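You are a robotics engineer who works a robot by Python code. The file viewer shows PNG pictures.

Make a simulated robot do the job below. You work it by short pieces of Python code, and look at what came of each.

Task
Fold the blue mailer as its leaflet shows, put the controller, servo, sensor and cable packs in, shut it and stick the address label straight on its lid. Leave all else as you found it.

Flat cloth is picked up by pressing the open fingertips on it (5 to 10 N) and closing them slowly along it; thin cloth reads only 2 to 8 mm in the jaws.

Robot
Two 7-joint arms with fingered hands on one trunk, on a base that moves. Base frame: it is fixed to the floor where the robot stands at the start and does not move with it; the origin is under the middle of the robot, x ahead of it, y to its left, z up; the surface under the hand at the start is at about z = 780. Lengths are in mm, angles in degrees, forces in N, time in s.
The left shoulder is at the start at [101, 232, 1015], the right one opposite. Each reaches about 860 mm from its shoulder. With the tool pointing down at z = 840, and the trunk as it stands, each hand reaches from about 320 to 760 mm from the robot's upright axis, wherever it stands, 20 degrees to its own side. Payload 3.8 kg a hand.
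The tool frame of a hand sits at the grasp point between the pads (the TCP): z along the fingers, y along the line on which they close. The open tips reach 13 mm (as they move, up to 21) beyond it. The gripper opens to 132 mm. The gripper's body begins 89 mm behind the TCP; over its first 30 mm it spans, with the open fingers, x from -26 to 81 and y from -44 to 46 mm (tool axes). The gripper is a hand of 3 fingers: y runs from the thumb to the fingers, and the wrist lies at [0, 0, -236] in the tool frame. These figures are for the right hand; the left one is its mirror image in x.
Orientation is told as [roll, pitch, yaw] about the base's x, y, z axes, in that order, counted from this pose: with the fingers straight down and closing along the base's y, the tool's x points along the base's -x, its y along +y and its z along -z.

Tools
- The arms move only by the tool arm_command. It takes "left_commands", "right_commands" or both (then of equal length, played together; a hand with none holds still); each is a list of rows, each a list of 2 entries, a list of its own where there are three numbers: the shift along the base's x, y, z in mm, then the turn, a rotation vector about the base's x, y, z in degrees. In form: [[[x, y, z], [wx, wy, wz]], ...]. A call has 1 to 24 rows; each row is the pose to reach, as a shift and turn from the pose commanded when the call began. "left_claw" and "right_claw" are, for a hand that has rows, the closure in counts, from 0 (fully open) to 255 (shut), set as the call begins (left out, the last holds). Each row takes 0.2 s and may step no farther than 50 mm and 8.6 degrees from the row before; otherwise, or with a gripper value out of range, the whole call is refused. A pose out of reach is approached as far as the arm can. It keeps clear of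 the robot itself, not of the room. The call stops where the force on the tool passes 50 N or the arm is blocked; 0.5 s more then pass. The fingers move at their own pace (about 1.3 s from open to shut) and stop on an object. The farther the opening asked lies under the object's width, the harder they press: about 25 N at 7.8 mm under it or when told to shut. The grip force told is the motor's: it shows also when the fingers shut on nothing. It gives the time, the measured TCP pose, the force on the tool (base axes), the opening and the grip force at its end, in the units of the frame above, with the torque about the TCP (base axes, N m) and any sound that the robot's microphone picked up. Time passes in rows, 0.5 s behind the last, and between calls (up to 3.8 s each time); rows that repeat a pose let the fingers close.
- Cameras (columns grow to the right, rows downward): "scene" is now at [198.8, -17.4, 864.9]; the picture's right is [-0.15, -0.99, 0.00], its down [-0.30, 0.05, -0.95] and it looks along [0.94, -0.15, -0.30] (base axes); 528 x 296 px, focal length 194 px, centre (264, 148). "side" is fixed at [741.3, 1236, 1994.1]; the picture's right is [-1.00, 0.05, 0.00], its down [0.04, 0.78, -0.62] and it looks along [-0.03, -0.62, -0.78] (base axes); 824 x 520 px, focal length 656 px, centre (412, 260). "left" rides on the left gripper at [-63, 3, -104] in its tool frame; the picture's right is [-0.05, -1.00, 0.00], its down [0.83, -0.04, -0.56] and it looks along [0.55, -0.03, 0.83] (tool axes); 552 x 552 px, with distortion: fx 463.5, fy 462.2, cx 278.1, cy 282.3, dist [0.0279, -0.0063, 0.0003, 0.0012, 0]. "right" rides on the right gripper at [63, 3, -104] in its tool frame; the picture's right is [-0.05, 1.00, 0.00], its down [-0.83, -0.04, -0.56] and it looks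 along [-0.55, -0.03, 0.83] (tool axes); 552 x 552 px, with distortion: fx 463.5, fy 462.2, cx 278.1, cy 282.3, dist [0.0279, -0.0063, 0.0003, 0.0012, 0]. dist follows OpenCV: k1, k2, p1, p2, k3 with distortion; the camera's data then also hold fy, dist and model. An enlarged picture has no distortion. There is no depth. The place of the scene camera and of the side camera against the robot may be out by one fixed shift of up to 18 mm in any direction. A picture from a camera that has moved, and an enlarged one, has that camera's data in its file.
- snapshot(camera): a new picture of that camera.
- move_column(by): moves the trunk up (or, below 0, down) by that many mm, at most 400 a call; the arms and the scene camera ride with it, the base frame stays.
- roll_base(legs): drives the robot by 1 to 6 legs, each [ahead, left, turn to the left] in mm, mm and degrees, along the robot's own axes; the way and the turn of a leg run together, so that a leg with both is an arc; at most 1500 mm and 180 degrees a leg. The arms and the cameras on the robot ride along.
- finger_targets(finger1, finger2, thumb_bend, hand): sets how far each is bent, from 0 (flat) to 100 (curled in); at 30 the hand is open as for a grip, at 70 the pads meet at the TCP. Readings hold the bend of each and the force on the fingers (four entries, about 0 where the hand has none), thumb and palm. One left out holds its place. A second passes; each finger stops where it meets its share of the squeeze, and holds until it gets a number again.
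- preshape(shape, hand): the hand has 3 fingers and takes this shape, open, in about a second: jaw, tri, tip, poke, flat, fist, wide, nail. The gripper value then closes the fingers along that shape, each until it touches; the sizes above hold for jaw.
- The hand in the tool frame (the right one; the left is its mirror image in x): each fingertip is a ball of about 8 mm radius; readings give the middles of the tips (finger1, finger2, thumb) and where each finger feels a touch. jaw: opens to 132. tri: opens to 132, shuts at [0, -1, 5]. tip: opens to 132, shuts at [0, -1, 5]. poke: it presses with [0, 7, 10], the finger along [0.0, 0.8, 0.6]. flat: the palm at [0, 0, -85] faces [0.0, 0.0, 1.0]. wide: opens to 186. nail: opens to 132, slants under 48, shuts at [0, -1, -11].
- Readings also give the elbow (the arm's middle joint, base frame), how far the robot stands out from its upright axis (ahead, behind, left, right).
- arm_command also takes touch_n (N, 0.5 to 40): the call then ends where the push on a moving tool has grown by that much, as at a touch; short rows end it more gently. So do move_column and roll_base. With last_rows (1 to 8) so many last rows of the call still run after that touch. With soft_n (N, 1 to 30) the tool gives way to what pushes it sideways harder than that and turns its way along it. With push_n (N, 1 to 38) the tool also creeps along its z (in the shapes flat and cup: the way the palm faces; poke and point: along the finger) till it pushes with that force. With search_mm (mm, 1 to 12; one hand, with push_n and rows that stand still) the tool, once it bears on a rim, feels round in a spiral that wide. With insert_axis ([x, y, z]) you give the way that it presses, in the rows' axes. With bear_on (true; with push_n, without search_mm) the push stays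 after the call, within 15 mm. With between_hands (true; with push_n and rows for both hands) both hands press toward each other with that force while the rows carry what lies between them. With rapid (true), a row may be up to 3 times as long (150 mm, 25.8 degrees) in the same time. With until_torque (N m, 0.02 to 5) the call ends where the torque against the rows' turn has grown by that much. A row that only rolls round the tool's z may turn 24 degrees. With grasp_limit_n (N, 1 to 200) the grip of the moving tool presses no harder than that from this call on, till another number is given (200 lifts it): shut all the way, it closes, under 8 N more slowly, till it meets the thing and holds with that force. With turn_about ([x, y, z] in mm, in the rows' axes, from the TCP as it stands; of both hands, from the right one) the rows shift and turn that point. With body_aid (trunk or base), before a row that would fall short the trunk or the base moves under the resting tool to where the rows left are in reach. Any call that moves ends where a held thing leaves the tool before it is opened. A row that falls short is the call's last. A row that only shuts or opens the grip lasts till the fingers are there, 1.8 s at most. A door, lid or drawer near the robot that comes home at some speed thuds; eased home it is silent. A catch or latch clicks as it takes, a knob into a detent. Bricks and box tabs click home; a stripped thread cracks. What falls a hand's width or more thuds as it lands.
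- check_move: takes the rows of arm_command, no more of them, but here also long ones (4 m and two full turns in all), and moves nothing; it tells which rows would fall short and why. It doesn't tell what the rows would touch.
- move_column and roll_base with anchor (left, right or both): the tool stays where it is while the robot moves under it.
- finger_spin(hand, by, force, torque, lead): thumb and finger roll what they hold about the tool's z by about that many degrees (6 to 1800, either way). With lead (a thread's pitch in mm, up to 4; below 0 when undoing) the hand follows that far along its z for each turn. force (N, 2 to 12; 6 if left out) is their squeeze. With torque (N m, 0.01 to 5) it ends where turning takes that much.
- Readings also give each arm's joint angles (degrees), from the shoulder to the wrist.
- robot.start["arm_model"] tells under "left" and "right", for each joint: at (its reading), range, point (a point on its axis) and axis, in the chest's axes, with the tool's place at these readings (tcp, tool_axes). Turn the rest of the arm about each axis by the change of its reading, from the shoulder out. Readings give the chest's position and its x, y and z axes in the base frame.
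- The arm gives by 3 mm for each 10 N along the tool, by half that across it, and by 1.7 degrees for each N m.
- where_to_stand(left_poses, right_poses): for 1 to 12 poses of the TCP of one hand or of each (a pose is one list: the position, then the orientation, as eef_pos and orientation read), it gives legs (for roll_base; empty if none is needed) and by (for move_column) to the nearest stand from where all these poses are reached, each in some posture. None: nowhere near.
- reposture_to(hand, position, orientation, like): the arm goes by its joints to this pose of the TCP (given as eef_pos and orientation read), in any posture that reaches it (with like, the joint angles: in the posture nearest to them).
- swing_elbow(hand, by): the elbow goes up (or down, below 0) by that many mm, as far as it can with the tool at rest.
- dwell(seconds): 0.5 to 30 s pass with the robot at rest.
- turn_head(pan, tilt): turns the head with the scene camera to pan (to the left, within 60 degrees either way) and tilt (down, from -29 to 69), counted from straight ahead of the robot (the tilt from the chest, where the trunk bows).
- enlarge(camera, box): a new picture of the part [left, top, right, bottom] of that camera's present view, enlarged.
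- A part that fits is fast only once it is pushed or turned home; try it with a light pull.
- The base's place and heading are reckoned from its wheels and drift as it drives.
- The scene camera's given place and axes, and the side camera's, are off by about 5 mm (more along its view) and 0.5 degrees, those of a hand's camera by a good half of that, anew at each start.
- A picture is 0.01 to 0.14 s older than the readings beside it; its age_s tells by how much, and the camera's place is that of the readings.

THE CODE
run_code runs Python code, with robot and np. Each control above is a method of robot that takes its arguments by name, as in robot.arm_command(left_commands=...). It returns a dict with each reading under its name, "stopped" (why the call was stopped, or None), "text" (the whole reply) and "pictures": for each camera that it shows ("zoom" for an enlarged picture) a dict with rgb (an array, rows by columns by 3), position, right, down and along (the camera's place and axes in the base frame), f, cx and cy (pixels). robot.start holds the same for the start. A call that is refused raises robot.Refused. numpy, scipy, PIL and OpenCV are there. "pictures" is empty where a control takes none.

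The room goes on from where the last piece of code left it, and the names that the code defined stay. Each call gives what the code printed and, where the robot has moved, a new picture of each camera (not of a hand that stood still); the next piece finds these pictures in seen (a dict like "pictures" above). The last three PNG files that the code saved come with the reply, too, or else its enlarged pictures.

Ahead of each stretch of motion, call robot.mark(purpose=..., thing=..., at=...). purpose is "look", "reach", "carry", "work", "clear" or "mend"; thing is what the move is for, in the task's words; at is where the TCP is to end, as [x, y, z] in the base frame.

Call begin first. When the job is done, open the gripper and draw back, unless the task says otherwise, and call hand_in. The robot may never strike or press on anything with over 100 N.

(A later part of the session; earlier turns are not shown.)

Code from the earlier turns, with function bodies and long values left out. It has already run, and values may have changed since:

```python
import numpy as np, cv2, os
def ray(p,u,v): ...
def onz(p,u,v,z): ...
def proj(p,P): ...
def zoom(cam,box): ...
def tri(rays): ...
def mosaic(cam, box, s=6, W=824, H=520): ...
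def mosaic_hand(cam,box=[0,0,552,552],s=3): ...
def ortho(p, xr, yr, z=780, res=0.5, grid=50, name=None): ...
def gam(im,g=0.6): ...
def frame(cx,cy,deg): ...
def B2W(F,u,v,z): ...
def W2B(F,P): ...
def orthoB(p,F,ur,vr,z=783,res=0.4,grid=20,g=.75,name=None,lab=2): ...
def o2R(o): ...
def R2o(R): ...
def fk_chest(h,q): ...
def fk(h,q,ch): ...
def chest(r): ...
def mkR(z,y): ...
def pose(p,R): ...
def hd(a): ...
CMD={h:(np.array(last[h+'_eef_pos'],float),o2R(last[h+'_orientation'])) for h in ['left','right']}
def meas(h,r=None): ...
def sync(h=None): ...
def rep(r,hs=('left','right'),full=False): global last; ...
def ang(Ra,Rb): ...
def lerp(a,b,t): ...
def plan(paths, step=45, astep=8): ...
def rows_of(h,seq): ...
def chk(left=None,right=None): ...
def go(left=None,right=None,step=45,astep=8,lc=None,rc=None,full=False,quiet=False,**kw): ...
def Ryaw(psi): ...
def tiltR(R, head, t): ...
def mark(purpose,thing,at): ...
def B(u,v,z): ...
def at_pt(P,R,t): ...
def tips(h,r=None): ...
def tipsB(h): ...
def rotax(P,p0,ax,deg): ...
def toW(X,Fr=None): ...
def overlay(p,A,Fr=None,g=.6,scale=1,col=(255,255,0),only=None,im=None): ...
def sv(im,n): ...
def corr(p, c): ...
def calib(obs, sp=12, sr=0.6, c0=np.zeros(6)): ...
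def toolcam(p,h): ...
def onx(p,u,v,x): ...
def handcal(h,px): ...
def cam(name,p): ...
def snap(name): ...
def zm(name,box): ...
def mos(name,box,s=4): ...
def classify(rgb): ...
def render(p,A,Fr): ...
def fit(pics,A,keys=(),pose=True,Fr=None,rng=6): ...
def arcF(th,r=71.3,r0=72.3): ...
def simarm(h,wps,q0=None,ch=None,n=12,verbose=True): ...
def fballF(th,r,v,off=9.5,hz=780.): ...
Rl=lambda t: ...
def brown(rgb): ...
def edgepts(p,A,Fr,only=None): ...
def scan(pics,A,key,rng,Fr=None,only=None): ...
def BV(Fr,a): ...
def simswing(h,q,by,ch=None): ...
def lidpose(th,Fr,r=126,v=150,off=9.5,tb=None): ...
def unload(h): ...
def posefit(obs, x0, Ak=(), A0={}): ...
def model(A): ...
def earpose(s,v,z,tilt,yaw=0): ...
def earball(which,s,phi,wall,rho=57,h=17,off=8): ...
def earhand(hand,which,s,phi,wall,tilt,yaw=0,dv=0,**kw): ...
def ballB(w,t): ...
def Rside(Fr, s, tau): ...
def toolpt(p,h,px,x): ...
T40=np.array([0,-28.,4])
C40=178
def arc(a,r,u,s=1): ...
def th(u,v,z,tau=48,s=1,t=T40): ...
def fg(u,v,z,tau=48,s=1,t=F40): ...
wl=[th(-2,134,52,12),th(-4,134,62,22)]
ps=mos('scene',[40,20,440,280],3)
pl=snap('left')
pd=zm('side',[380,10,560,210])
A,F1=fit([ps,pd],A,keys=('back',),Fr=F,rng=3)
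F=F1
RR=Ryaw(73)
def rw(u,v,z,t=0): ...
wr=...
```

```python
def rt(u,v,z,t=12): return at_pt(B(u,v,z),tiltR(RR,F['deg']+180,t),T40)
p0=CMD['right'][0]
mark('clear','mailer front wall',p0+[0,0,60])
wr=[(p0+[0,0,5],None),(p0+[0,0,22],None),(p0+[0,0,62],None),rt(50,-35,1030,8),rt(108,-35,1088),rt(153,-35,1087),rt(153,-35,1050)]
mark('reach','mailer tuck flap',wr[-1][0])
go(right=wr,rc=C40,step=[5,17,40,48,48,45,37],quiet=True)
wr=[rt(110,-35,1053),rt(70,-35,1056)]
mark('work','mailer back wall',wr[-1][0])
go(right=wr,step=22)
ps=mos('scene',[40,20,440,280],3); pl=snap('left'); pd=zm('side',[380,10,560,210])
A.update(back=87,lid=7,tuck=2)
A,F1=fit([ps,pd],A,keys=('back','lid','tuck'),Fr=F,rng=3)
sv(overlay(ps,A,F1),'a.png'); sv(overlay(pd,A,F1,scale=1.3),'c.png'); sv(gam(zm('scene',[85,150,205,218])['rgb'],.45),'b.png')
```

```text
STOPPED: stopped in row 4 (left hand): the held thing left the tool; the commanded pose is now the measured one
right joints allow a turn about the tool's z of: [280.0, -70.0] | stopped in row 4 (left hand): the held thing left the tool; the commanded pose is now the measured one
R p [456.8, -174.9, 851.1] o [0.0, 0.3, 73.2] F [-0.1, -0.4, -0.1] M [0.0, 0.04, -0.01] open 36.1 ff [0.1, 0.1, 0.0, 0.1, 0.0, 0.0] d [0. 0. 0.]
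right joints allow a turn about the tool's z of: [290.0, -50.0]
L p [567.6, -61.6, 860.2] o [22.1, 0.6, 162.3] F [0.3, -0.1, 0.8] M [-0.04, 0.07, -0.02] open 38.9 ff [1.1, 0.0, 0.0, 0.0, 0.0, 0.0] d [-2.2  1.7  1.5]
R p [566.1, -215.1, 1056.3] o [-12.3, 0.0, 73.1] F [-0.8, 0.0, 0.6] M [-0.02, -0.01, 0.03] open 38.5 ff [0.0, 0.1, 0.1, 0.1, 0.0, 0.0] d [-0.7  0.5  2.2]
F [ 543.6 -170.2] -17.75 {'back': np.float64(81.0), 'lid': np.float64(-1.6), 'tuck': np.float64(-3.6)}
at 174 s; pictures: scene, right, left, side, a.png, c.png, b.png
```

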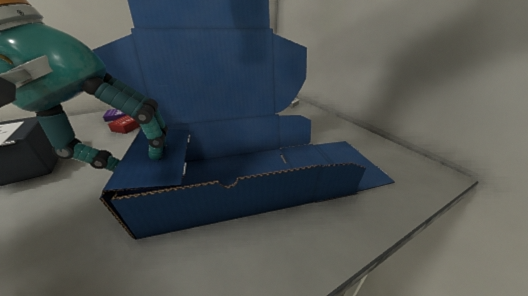

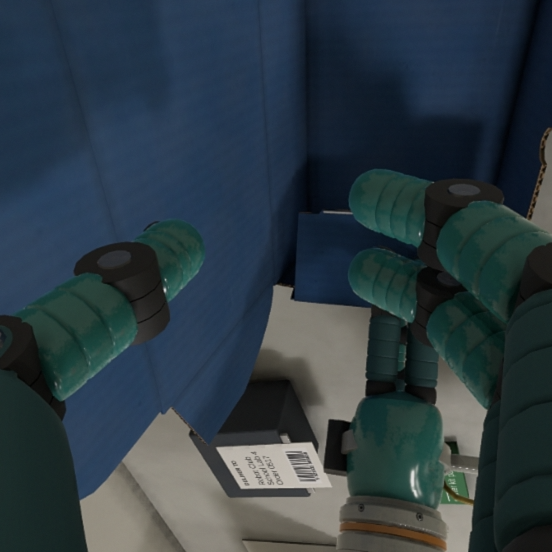

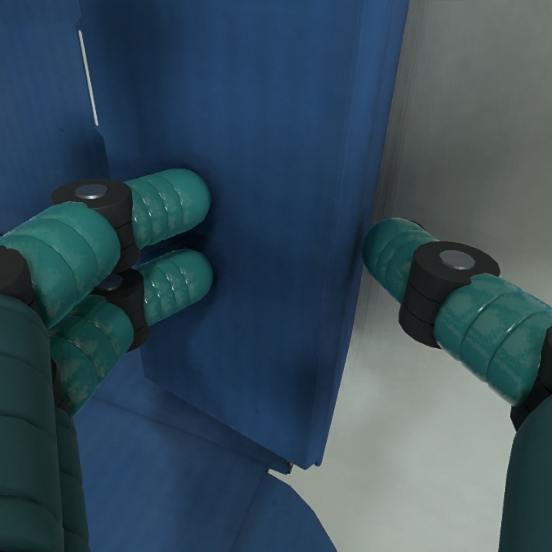

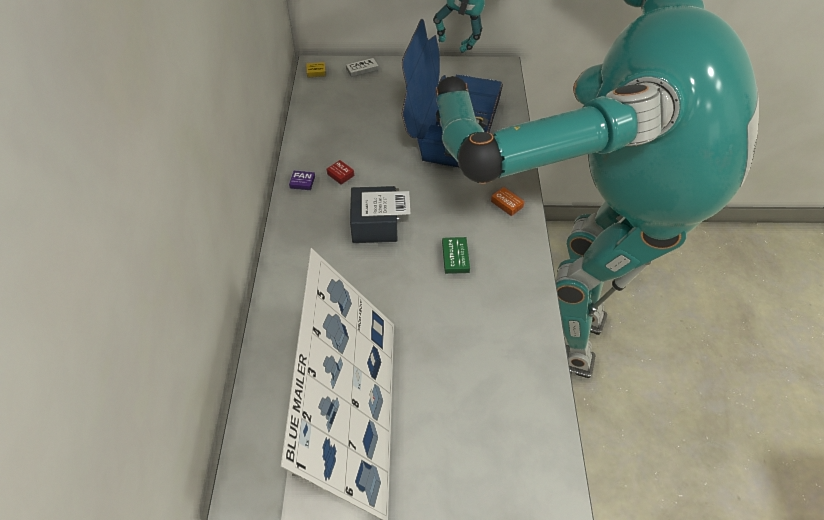

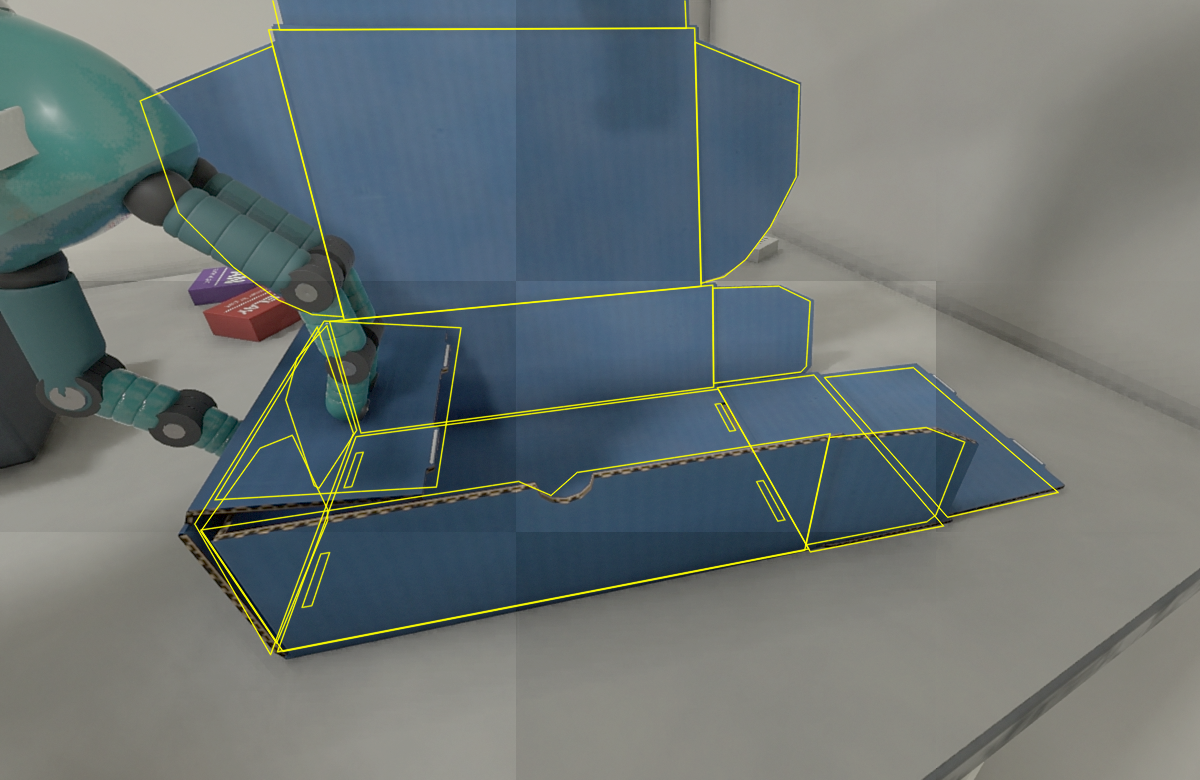

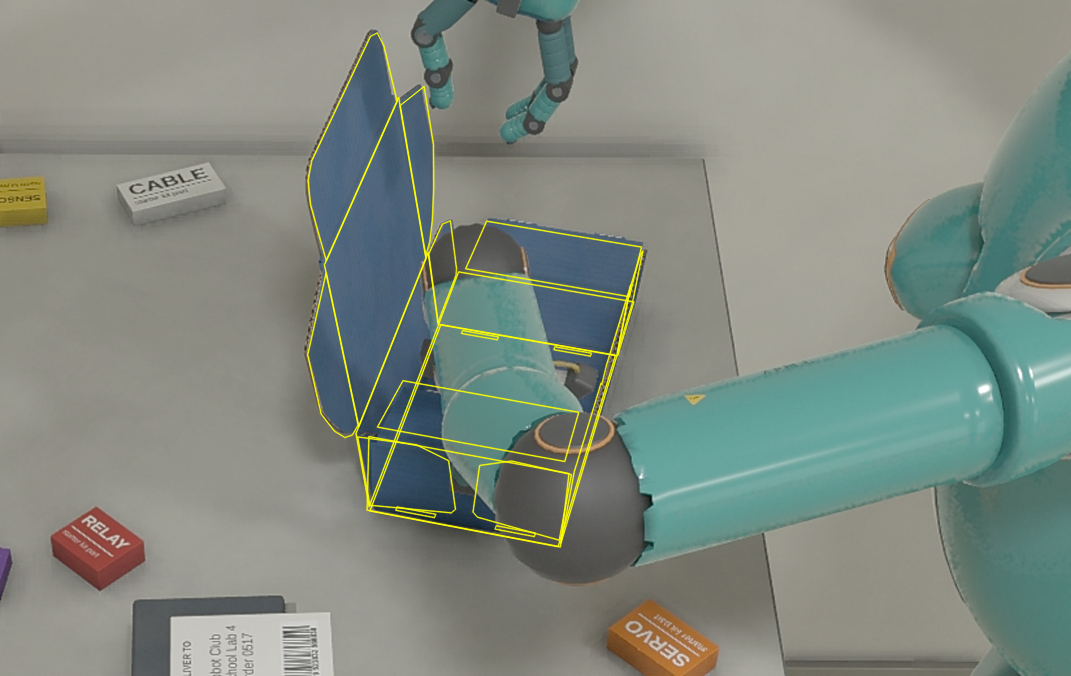

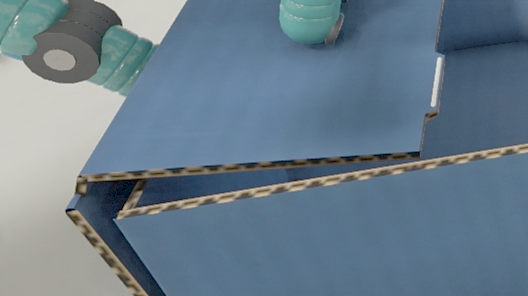

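```python
class Halt(Exception): pass
def G(left=None,right=None,step=45,astep=8,lc=None,rc=None,full=False,quiet=False,ok=False,**kw):
    import re
    paths={h:w for h,w in (('left',left),('right',right)) if w is not None}
    seq=plan(paths,step,astep); hs=list(seq); n=len(seq[hs[0]]); i=0; first=True
    while i<n:
        nch=int(np.ceil((n-i)/24)); sz=int(np.ceil((n-i)/nch))
        a={h+'_commands':rows_of(h,seq[h][i:i+sz]) for h in hs}
        if lc is not None and first: a['left_claw']=int(lc)
        if rc is not None and first: a['right_claw']=int(rc)
        first=False
        r=robot.arm_command(**a,**kw); globals()['last']=r
        if r['stopped']:
            for h in hs: CMD[h]=meas(h,r)
            rep(r,('left','right'),full)
            if ok: return r
            raise Halt(r['stopped'])
        for h in hs:
            CMD[h]=meas(h,r) if ('push_n' in kw or 'soft_n' in kw) else seq[h][i+sz-1]
        i+=sz
    rep(r,hs if quiet else ('left','right'),full)
    for h in hs:
        if np.linalg.norm(meas(h,r)[0]-CMD[h][0])>12 and not ok: raise Halt('short '+h)
    return r
F=frame(542.3,-171,-17.75)
print(model(A)['tuck'][3].round(), tipsB('right'), tipsB('left'))
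wr=[rt(100,-35,1084),rt(125,-35,1089),rt(150,-35,1086),rt(151,-35,1050),rt(110,-35,1053),rt(68,-35,1056)]
mark('work','mailer back wall',wr[-1][0])
G(right=wr,step=[45,45,45,37,22,22])
ps=mos('scene',[40,20,440,280],3); pl=snap('left'); pd=zm('side',[380,10,560,210])
A.update(back=87,lid=7,tuck=2,sL=84,iL=104,front=92)
A,F1=fit([ps,pd],A,keys=('back','lid','tuck'),Fr=F,rng=3)
sv(overlay(ps,A,F1),'a.png'); sv(overlay(pd,A,F1,scale=1.3),'c.png'); sv(gam(zm('scene',[85,150,205,218])['rgb'],.45),'b.png')
```

```text
[ 133.   82. 1067.] [[  11.2  -47.2 1045. ]
 [  10.   -23.4 1045.3]
 [  64.8  -34.4 1058.5]] [[-21.8  83.4 865.4]
 [  2.4  84.1 866.2]
 [ -9.2 136.9 845.7]]
right joints allow a turn about the tool's z of: [290.0, -50.0]
L p [567.6, -61.8, 860.1] o [22.1, 0.6, 162.3] F [-0.7, 0.3, 1.1] M [-0.03, 0.0, -0.01] open 39.6 ff [0.0, 1.1, 0.0, 0.0, 0.1, 0.1] d [-2.2  1.5  1.4]
R p [568.0, -217.2, 1052.7] o [-12.2, 0.0, 73.1] F [0.3, -1.1, 0.2] M [0.03, -0.02, 0.0] open 38.5 ff [0.0, 0.0, 0.0, 0.1, 0.4, 0.0] d [-1.4 -0.4 -1.4]
F [ 538.2 -172.9] -17.25 {'back': np.float64(90.4), 'lid': np.float64(4.4), 'tuck': np.float64(2.8)}
at 176 s; pictures: scene, side, a.png, c.png, b.png
```

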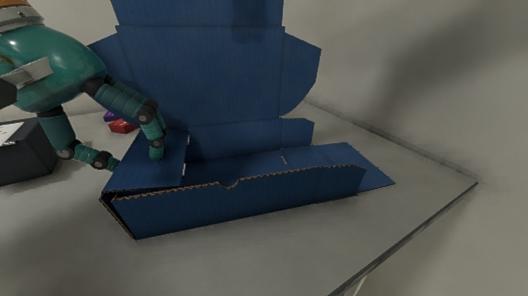

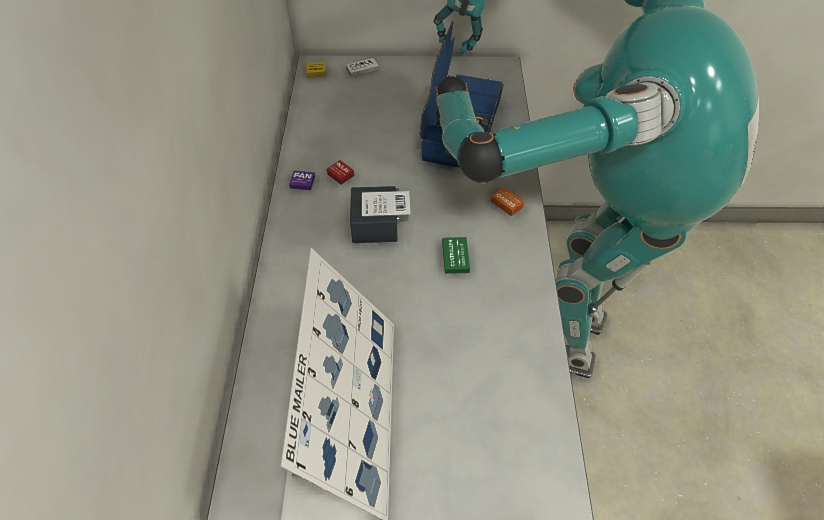

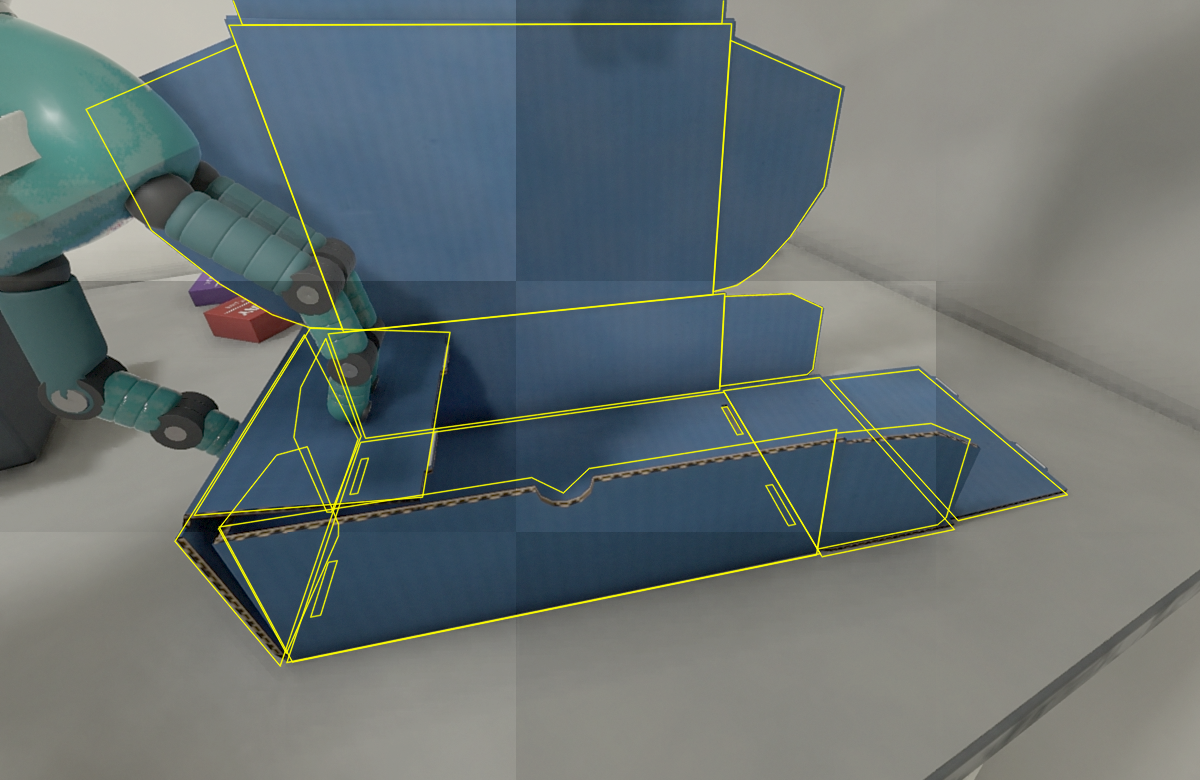

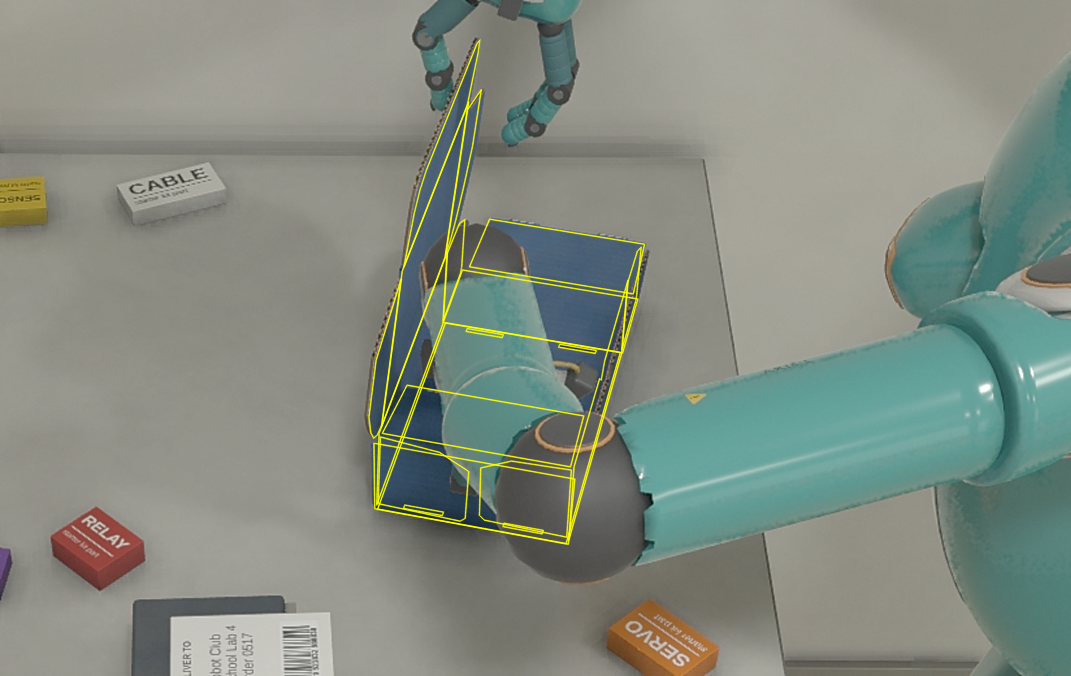

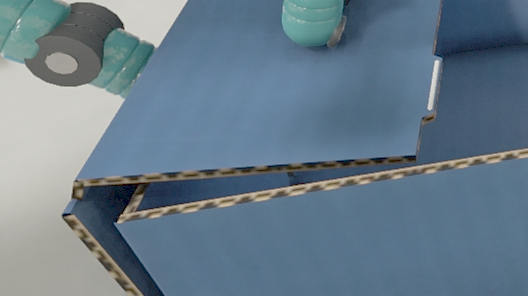

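```python
F=frame(539,-172.6,-17.3)
wl=[th(-5,132,62,14),th(-5,130,62,7),th(-5,130,57,2)]
mark('work','mailer left side wall',wl[-1][0])
G(left=wl,step=9,astep=6,touch_n=14,ok=True,full=True)
print(tipsB('left'))
ps=mos('scene',[60,100,260,260],4); pl=snap('left')
sv(gam(ps['rgb'],.5),'a.png'); sv(gam(pl['rgb']),'c.png')
```

```text
left joints allow a turn about the tool's z of: [340.0, 0.0]
L p [563.9, -73.5, 847.8] o [2.0, 0.5, 162.8] F [0.0, 0.4, 1.2] M [0.01, 0.0, 0.0] open 38.4 ff [0.8, 0.3, 0.0, 0.0, 0.9, 0.0] d [-0.7  0.1  3.3]
   tips [[-12.2, 28.5, 5.7], [11.7, 28.0, 5.0], [0.4, -28.9, 4.9]] bend [57.0, 58.0, 59.0] q [94.7, 52.1, -83.9, 105.7, -93.9, 74.3, 171.6] elbow [579.8, 227.4, 1155.8]
R p [568.5, -217.0, 1052.7] o [-12.0, 0.1, 73.2] F [0.2, -0.1, -0.1] M [0.01, 0.0, -0.02] open 38.6 ff [0.1, 0.1, 0.0, 0.1, 0.4, 0.1] d [-0.9 -0.2 -1.4]
   tips [[12.4, 27.9, 5.5], [-11.7, 27.7, 5.2], [0.1, -28.5, 4.0]] bend [58.0, 58.0, 58.0] q [104.4, 39.2, -57.4, 91.5, 83.6, -101.7, -114.4] elbow [321.8, -406.9, 1196.3]
[[-17.8  73.3 843. ]
 [  6.1  73.9 843.9]
 [ -5.3 130.7 841.9]]
at 178 s; pictures: scene, left, side, a.png, c.png
```

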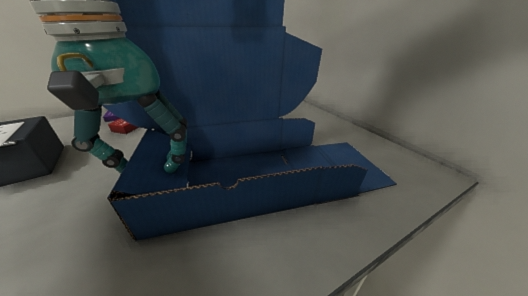

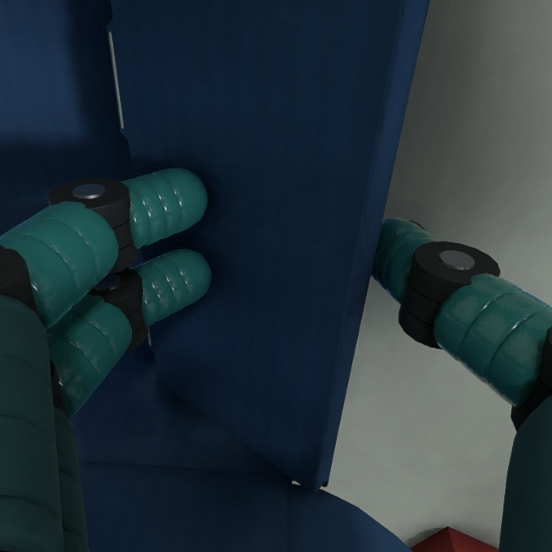

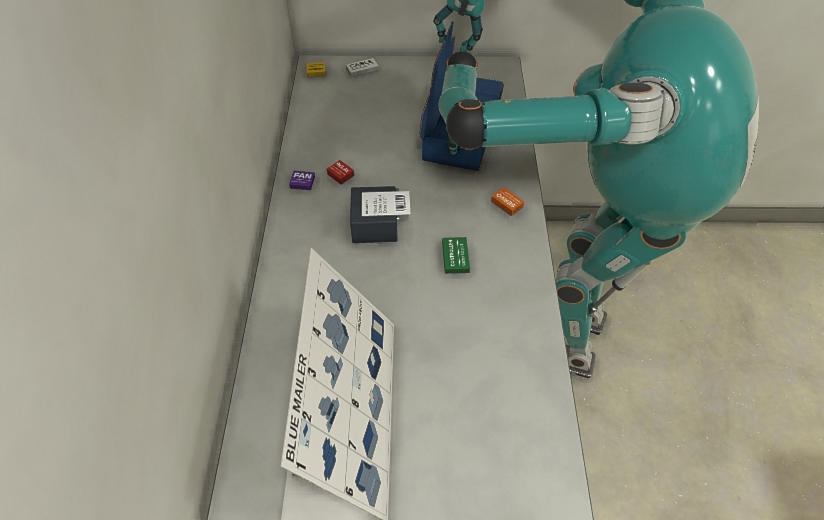

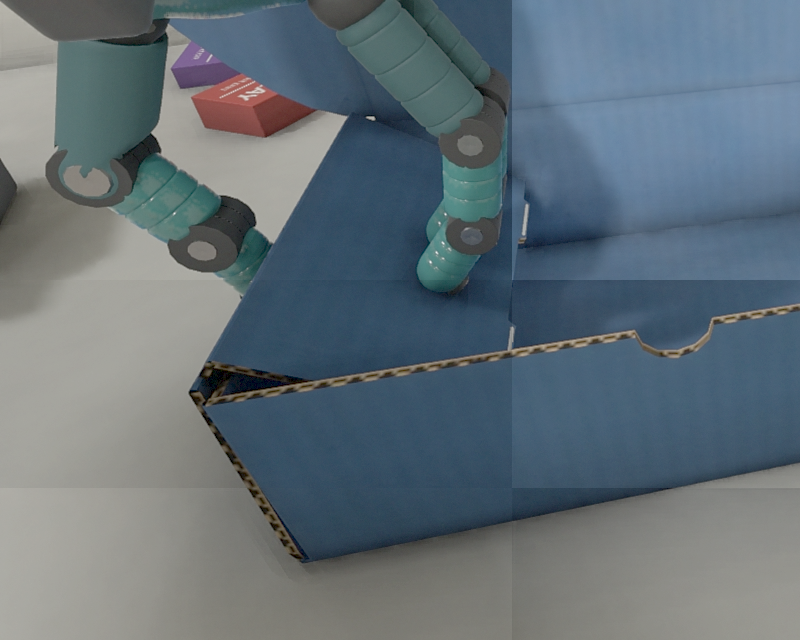

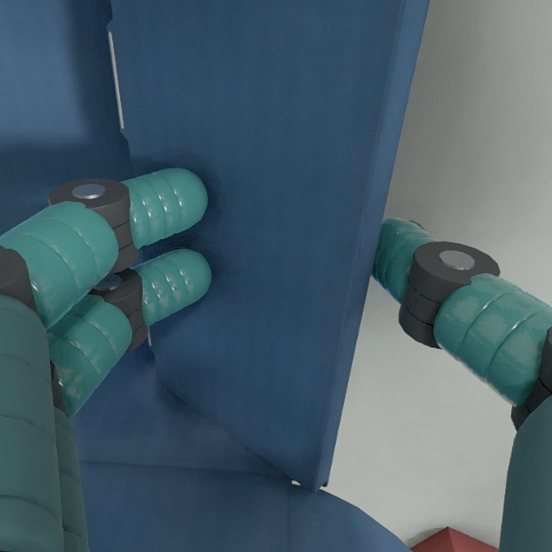

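```python
p0,R0_=CMD['left']; Rv=Rside(F,1,2)
wl=[(p0+[0,0,-7]+1*F['v'],Rv),(p0+[0,0,-13]+4*F['v'],Rv),(p0+[0,0,-18]+7*F['v'],Rv),(p0+[0,0,-22]+9*F['v'],Rv),(p0+[0,0,-24]+10*F['v'],Rv),(p0+[0,0,-25]+10*F['v'],Rv)]
mark('work','mailer left side wall',wl[-1][0])
G(left=wl,step=20,lc=255,grasp_limit_n=7,ok=True,full=True)
print(tipsB('left'))
ps=mos('scene',[60,100,260,260],4); pl=snap('left')
sv(gam(ps['rgb'],.5),'a.png'); sv(gam(pl['rgb']),'c.png')
```

```text
left joints allow a turn about the tool's z of: [340.0, 0.0]
L p [567.7, -62.1, 821.2] o [2.0, 0.7, 162.7] F [0.4, 0.7, 1.9] M [0.01, 0.01, 0.04] open 22.3 ff [1.4, 1.1, 0.0, 0.0, 2.7, 0.0] d [0.1 1.9 1.7]
   tips [[-12.0, 16.0, 2.7], [12.3, 17.0, 3.8], [-0.8, -16.0, 3.2]] bend [66.0, 65.0, 64.0] q [91.9, 52.5, -85.1, 105.5, -96.6, 72.1, 170.9] elbow [579.8, 234.0, 1141.1]
R p [568.4, -216.8, 1052.6] o [-12.0, 0.1, 73.2] F [-0.6, -0.8, 0.1] M [-0.01, 0.01, 0.03] open 38.6 ff [0.0, 0.0, 0.1, 0.0, 0.3, 0.0] d [-1.   0.  -1.5]
   tips [[12.4, 27.9, 5.5], [-11.7, 27.7, 5.2], [-0.1, -29.2, 5.1]] bend [58.0, 58.0, 58.0] q [104.4, 39.2, -57.4, 91.5, 83.6, -101.7, -114.4] elbow [321.8, -406.9, 1196.3]
[[-17.4  98.  818.9]
 [  6.9  96.9 818.1]
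 [ -6.2 129.9 817.4]]
at 180 s; pictures: scene, left, side, a.png, c.png
```

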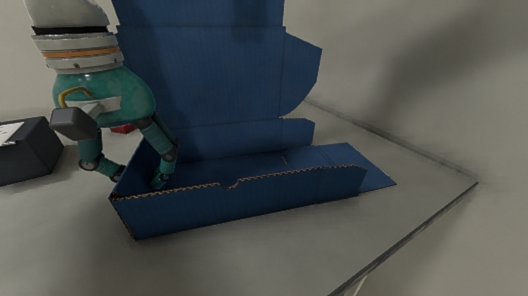

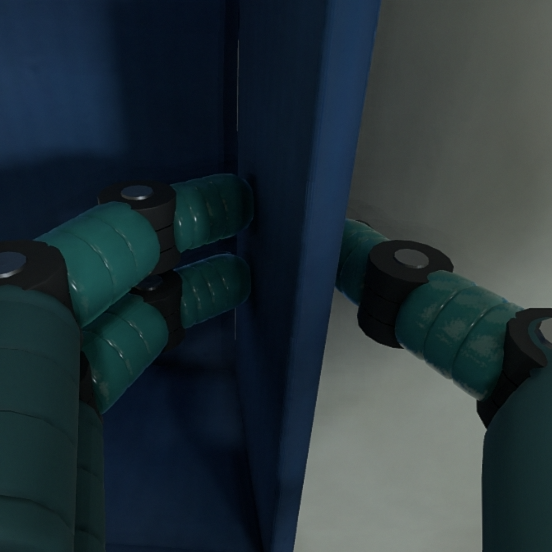

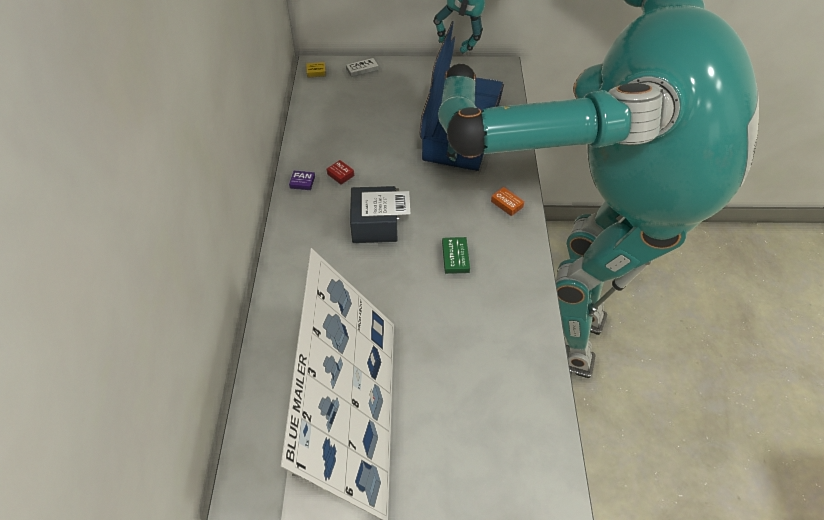

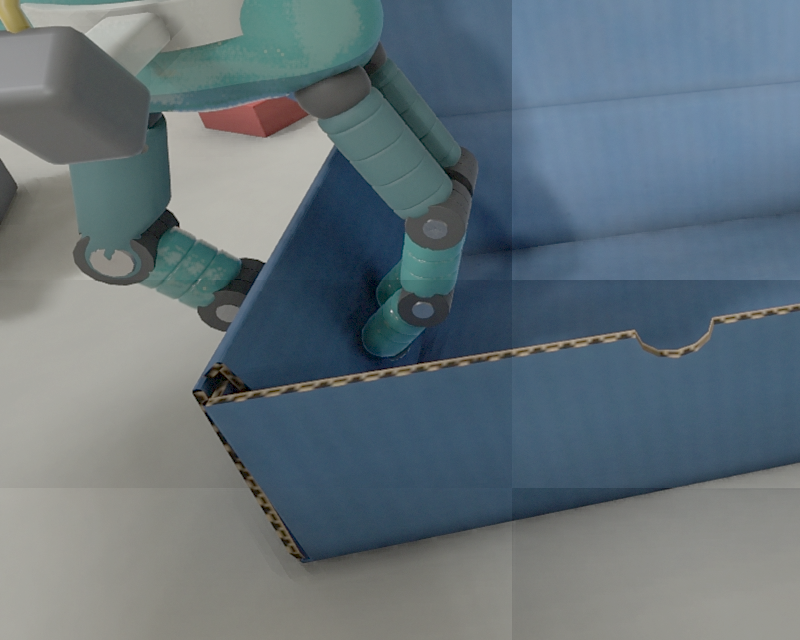

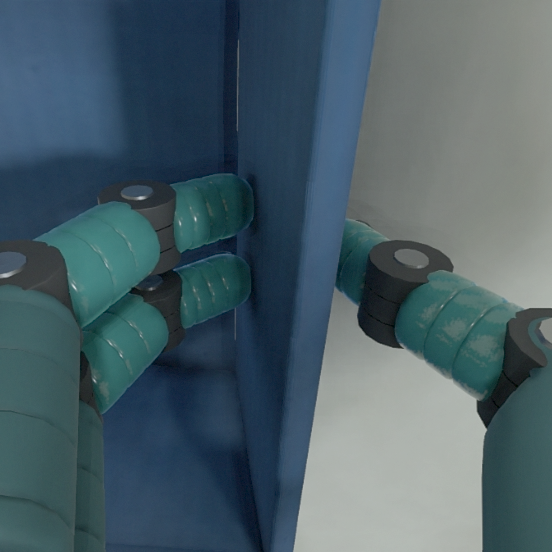

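```python
p0,R0_=CMD['left']
wl=[(p0+[0,0,-5]+1*F['v'],Rv),(p0+[0,0,-8]+2*F['v'],Rv),(p0+[0,0,-9]+2*F['v'],Rv),(p0+[0,0,-9]+2*F['v'],Rv)]
mark('work','mailer left side wall',wl[-1][0])
r=G(left=wl,step=20,lc=255,grasp_limit_n=25,ok=True,full=True)
print(tipsB('left'))
ps=mos('scene',[60,100,260,260],4); pl=snap('left')
sv(gam(ps['rgb'],.5),'a.png'); sv(gam(pl['rgb']),'c.png')
```

```text
left joints allow a turn about the tool's z of: [340.0, 0.0]
L p [567.9, -61.7, 819.7] o [2.1, 0.7, 162.6] F [-0.9, 1.3, 12.3] M [0.02, 0.02, -0.03] open 14.5 ff [9.8, 9.7, 0.1, 0.1, 20.6, 0.0] d [-0.3  0.4  9.2]
   tips [[-12.9, 10.8, 2.1], [11.7, 10.8, 3.3], [-0.4, -8.8, 0.2]] bend [69.0, 69.0, 67.0] q [91.3, 52.6, -85.2, 105.3, -97.2, 71.7, 170.6] elbow [577.7, 235.8, 1139.4]
R p [567.9, -216.8, 1052.2] o [-11.9, 0.1, 73.2] F [0.5, -0.4, -0.5] M [0.0, -0.01, 0.01] open 40.2 ff [0.0, 0.1, 0.1, 0.0, 0.4, 0.0] d [-1.5  0.  -1.9]
   tips [[12.4, 27.9, 5.5], [-11.7, 27.7, 5.2], [0.4, -29.5, 3.4]] bend [58.0, 58.0, 57.0] q [104.3, 39.1, -57.5, 91.5, 83.6, -101.7, -114.4] elbow [321.8, -406.9, 1196.3]
[[-18.3 103.6 817.8]
 [  6.3 103.5 816.9]
 [ -5.8 123.3 819.2]]
at 182 s; pictures: scene, left, side, a.png, c.png
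```

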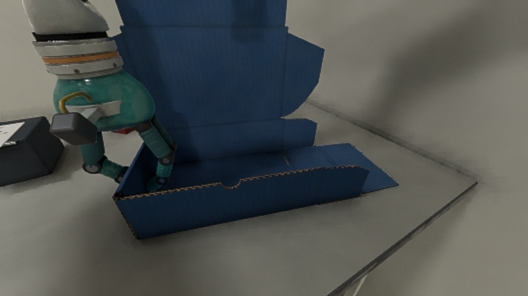

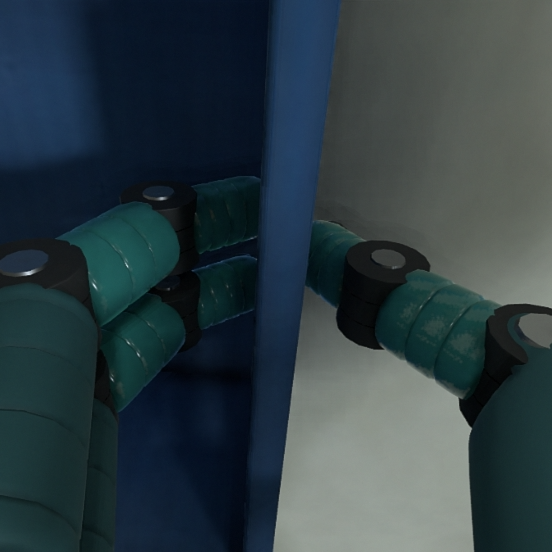

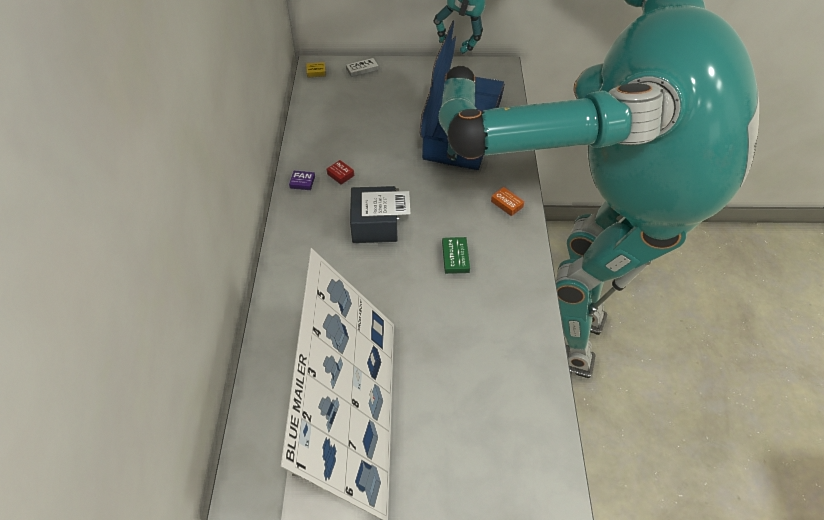

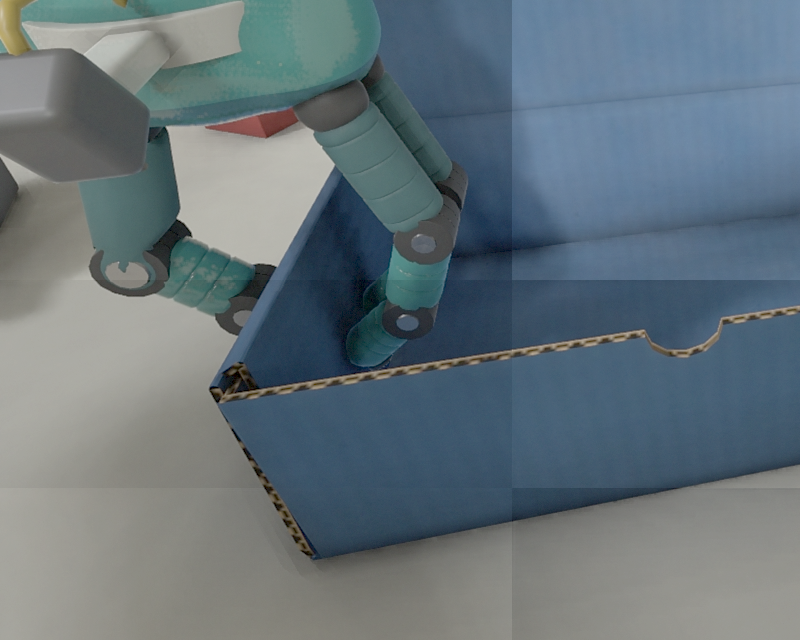

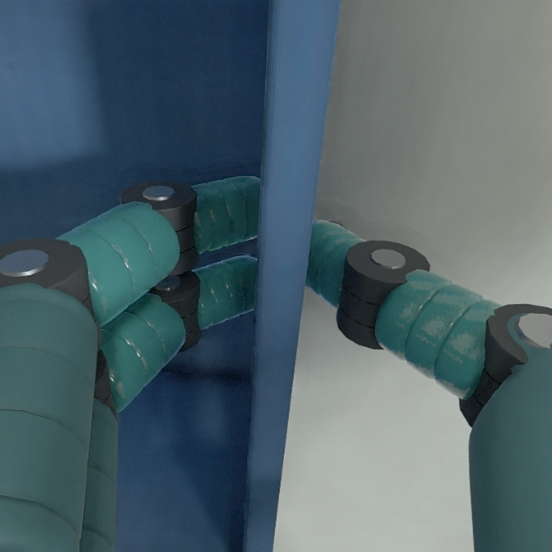

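```python
print(r['text'])
z1=zm('scene',[95,175,155,209]); z2=zm('left',[170,250,370,552]); z3=zm('side',[405,110,495,175])
sv(cv2.resize(gam(z1['rgb'],.5),None,fx=2,fy=2,interpolation=cv2.INTER_CUBIC),'a.png'); sv(gam(z2['rgb'],.4),'b.png'); sv(gam(z3['rgb'],.5),'c.png')
```

```text
t: 181.7
left_eef_pos: [567.9, -61.7, 819.7]
left_orientation: [2.1, 0.7, 162.6]
left_wrist_force: [-0.9, 1.3, 12.3]
left_moment: [0.02, 0.02, -0.03]
left_opening: 14.5
left_finger_force: 25.6
left_shape: jaw
left_bend: [69.0, 69.0, 67.0]
left_finger forces: [9.8, 9.7, 0.1, 0.1, 20.6, 0.0]
left_fingertips: [[-12.9, 10.8, 2.1], [11.7, 10.8, 3.3], [-0.4, -8.8, 0.2]]
left_touch: [[-10.6, 5.3, 2.5], [11.7, 6.1, 2.4], [0.3, -3.2, 1.7]]
left_joint angles: [91.3, 52.6, -85.2, 105.3, -97.2, 71.7, 170.6]
left_elbow: [577.7, 235.8, 1139.4]
right_eef_pos: [567.9, -216.8, 1052.2]
right_orientation: [-11.9, 0.1, 73.2]
right_wrist_force: [0.5, -0.4, -0.5]
right_moment: [0.0, -0.01, 0.01]
right_opening: 40.2
right_finger_force: 0.1
right_shape: jaw
right_bend: [58.0, 58.0, 57.0]
right_finger forces: [0.0, 0.1, 0.1, 0.0, 0.4, 0.0]
right_fingertips: [[12.4, 27.9, 5.5], [-11.7, 27.7, 5.2], [0.4, -29.5, 3.4]]
right_touch: [-, -, [0.2, -20.6, 3.6]]
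right_joint angles: [104.3, 39.1, -57.5, 91.5, 83.6, -101.7, -114.4]
right_elbow: [321.8, -406.9, 1196.3]
left joints allow a turn about the tool's z of: [340.0, 0.0]
trunk travel left (down, up): [-447.0, 35.0]
robot x, y, heading: [108.3, 21.5, -24.6]
stands out: [576.0, 280.0, 458.0, 369.0]
chest position: [117.9, 17.6, 1151.9]
chest axes: [[0.8766, -0.3986, -0.2696], [0.4139, 0.9103, 0.0001], [0.2454, -0.1117, 0.963]]
head pan, tilt: [-8.0, 32.1]
at 182 s; pictures: a.png, b.png, c.png
```

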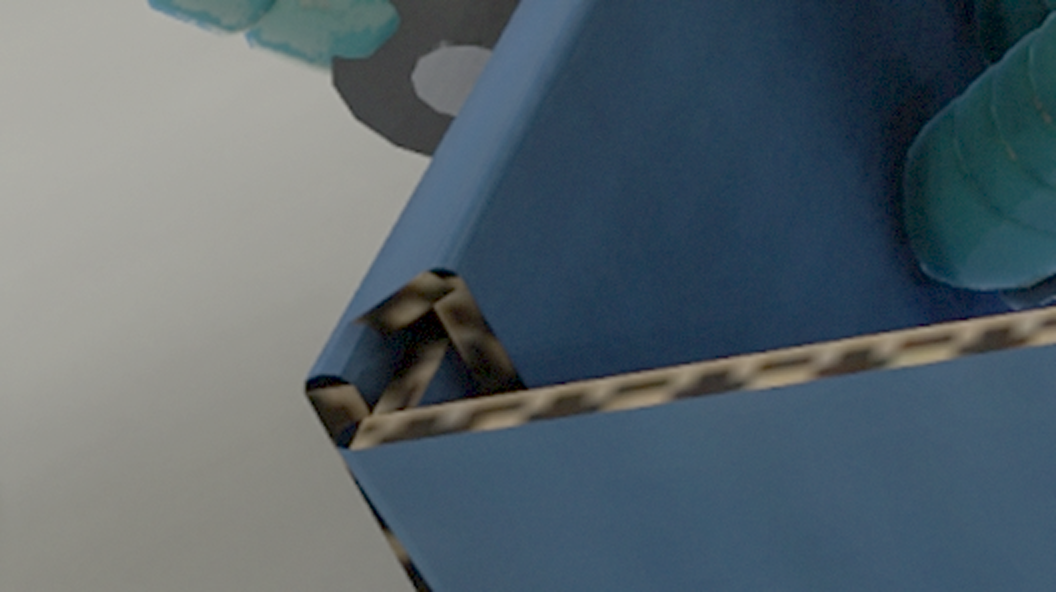

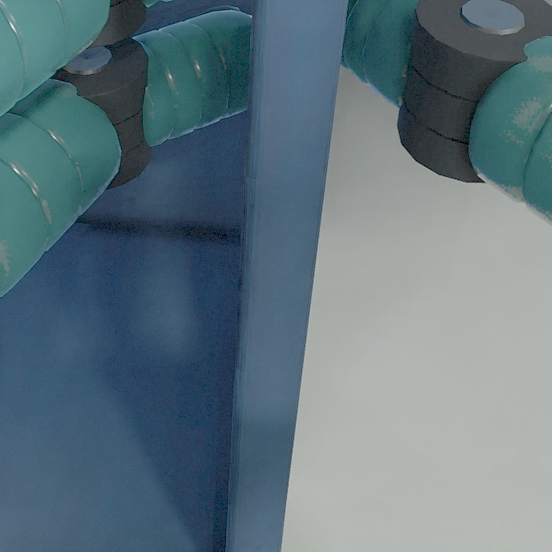

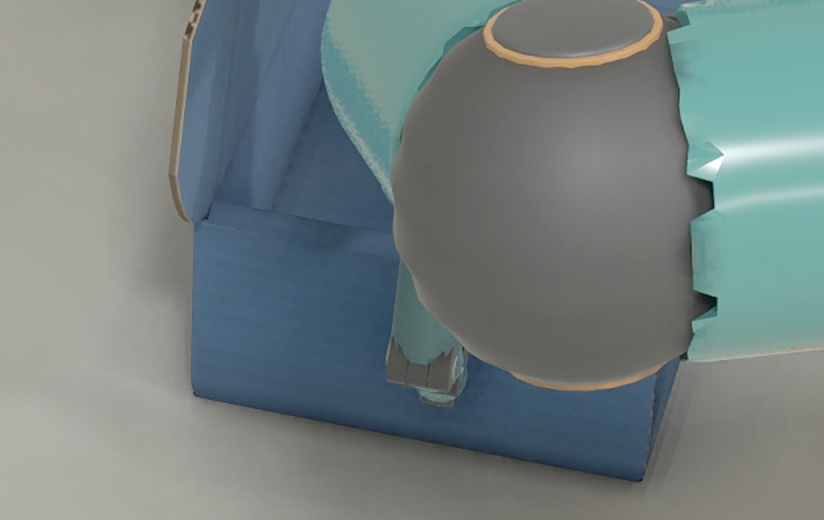

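```python
def handsph(h,op):
    # spheres (x,y,z,r) in the tool frame
    s=1 if h=='right' else -1; yb=8+op/2
    dk=np.array([np.interp(op,[0,40,60,132],[21,42,49,80]),np.interp(op,[0,40,60,132],[-10,-13,-15,-17])])
    mk=np.array([np.interp(op,[0,40,60,132],[41,52,57,72]),np.interp(op,[0,40,60,132],[-35,-42,-45,-50])])
    ch=[(np.array([yb,4.5]),8),(dk,10.5),(mk,12),(np.array([30,-86.]),12)]
    S=[]
    for x,sg in((12,1),(-12,1),(0,-1)):
        for (a,ra),(b,rb) in zip(ch,ch[1:]):
            for t in np.linspace(0,1,5): q=a+(b-a)*t; S.append([x,sg*q[0],q[1],ra+(rb-ra)*t])
    for z in(-113,-130,-148):
        for y in(-16,0,16): S.append([0,y,z,31])
    S+=[[0,0,-180,37],[0,0,-205,34],[0,0,-236,42]]
    for z in(-104,-122,-140): S.append([-38*s,0,z,14])
    S+=[[45*s,0,-122,10],[68*s,3,-112,19],[78*s,3,-126,19],[60*s,0,-150,10]]
    return np.array(S,float)
def handW(h,pose,op):
    S=handsph(h,op); return np.c_[pose[0]+S[:,:3]@pose[1].T,S[:,3]]
def hhd(a,b): return (np.linalg.norm(a[:,None,:3]-b[None,:,:3],axis=2)-a[:,None,3]-b[None,:,3]).min()
def drawS(p,S,im,scale=1,col=(255,0,0)):
    uv=proj(p,S[:,:3]); d=(S[:,:3]-p['position'])@p['along']
    for q,dd,r in zip(uv,d,S[:,3]):
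        if dd>30: cv2.circle(im,tuple((q*scale).astype(int).tolist()),int(r*p['f']/dd*scale),col,1,cv2.LINE_AA)
    return im
ps=mos('scene',[0,0,260,260],3); pd=zm('side',[390,0,520,110])
SL=handW('left',meas('left'),4); SR=handW('right',meas('right'),40)
sv(drawS(ps,SL,np.ascontiguousarray(gam(ps['rgb']))),'a.png'); sv(drawS(pd,SR,np.ascontiguousarray(gam(pd['rgb']))),'b.png')
```

```text
at 182 s; pictures: a.png, b.png
```

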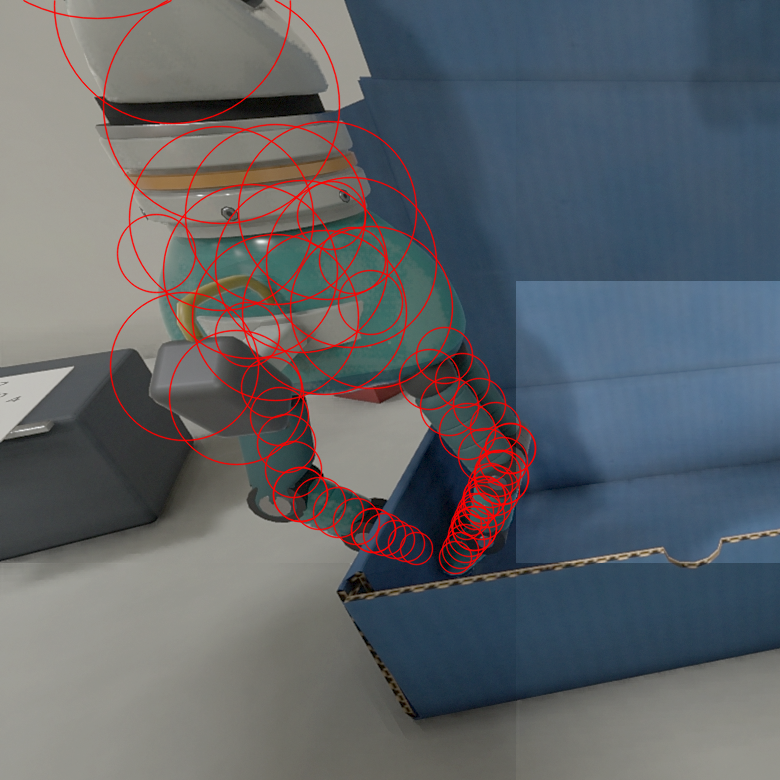

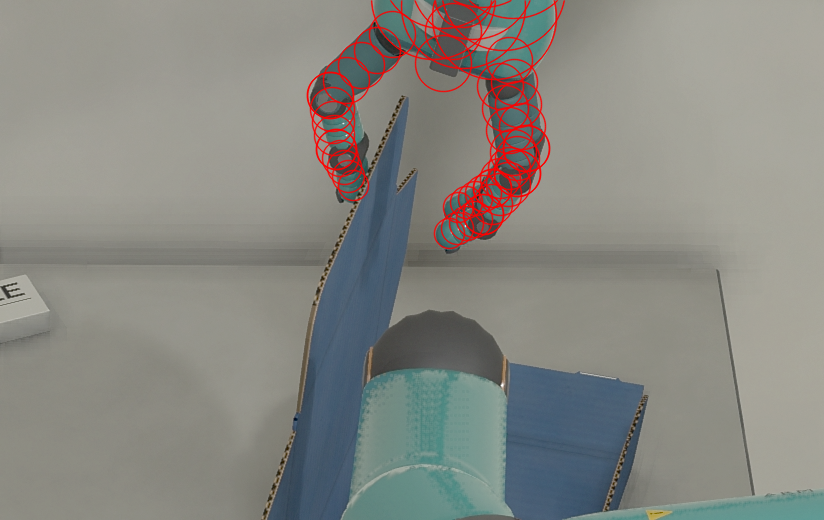

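```python
from matplotlib.path import Path as MPath
```

```text
Traceback (most recent call last):
  File "code88", line 1, in <module>
    from matplotlib.path import Path as MPath
ModuleNotFoundError: No module named 'matplotlib'
at 182 s; pictures: none, as the robot has not moved
```

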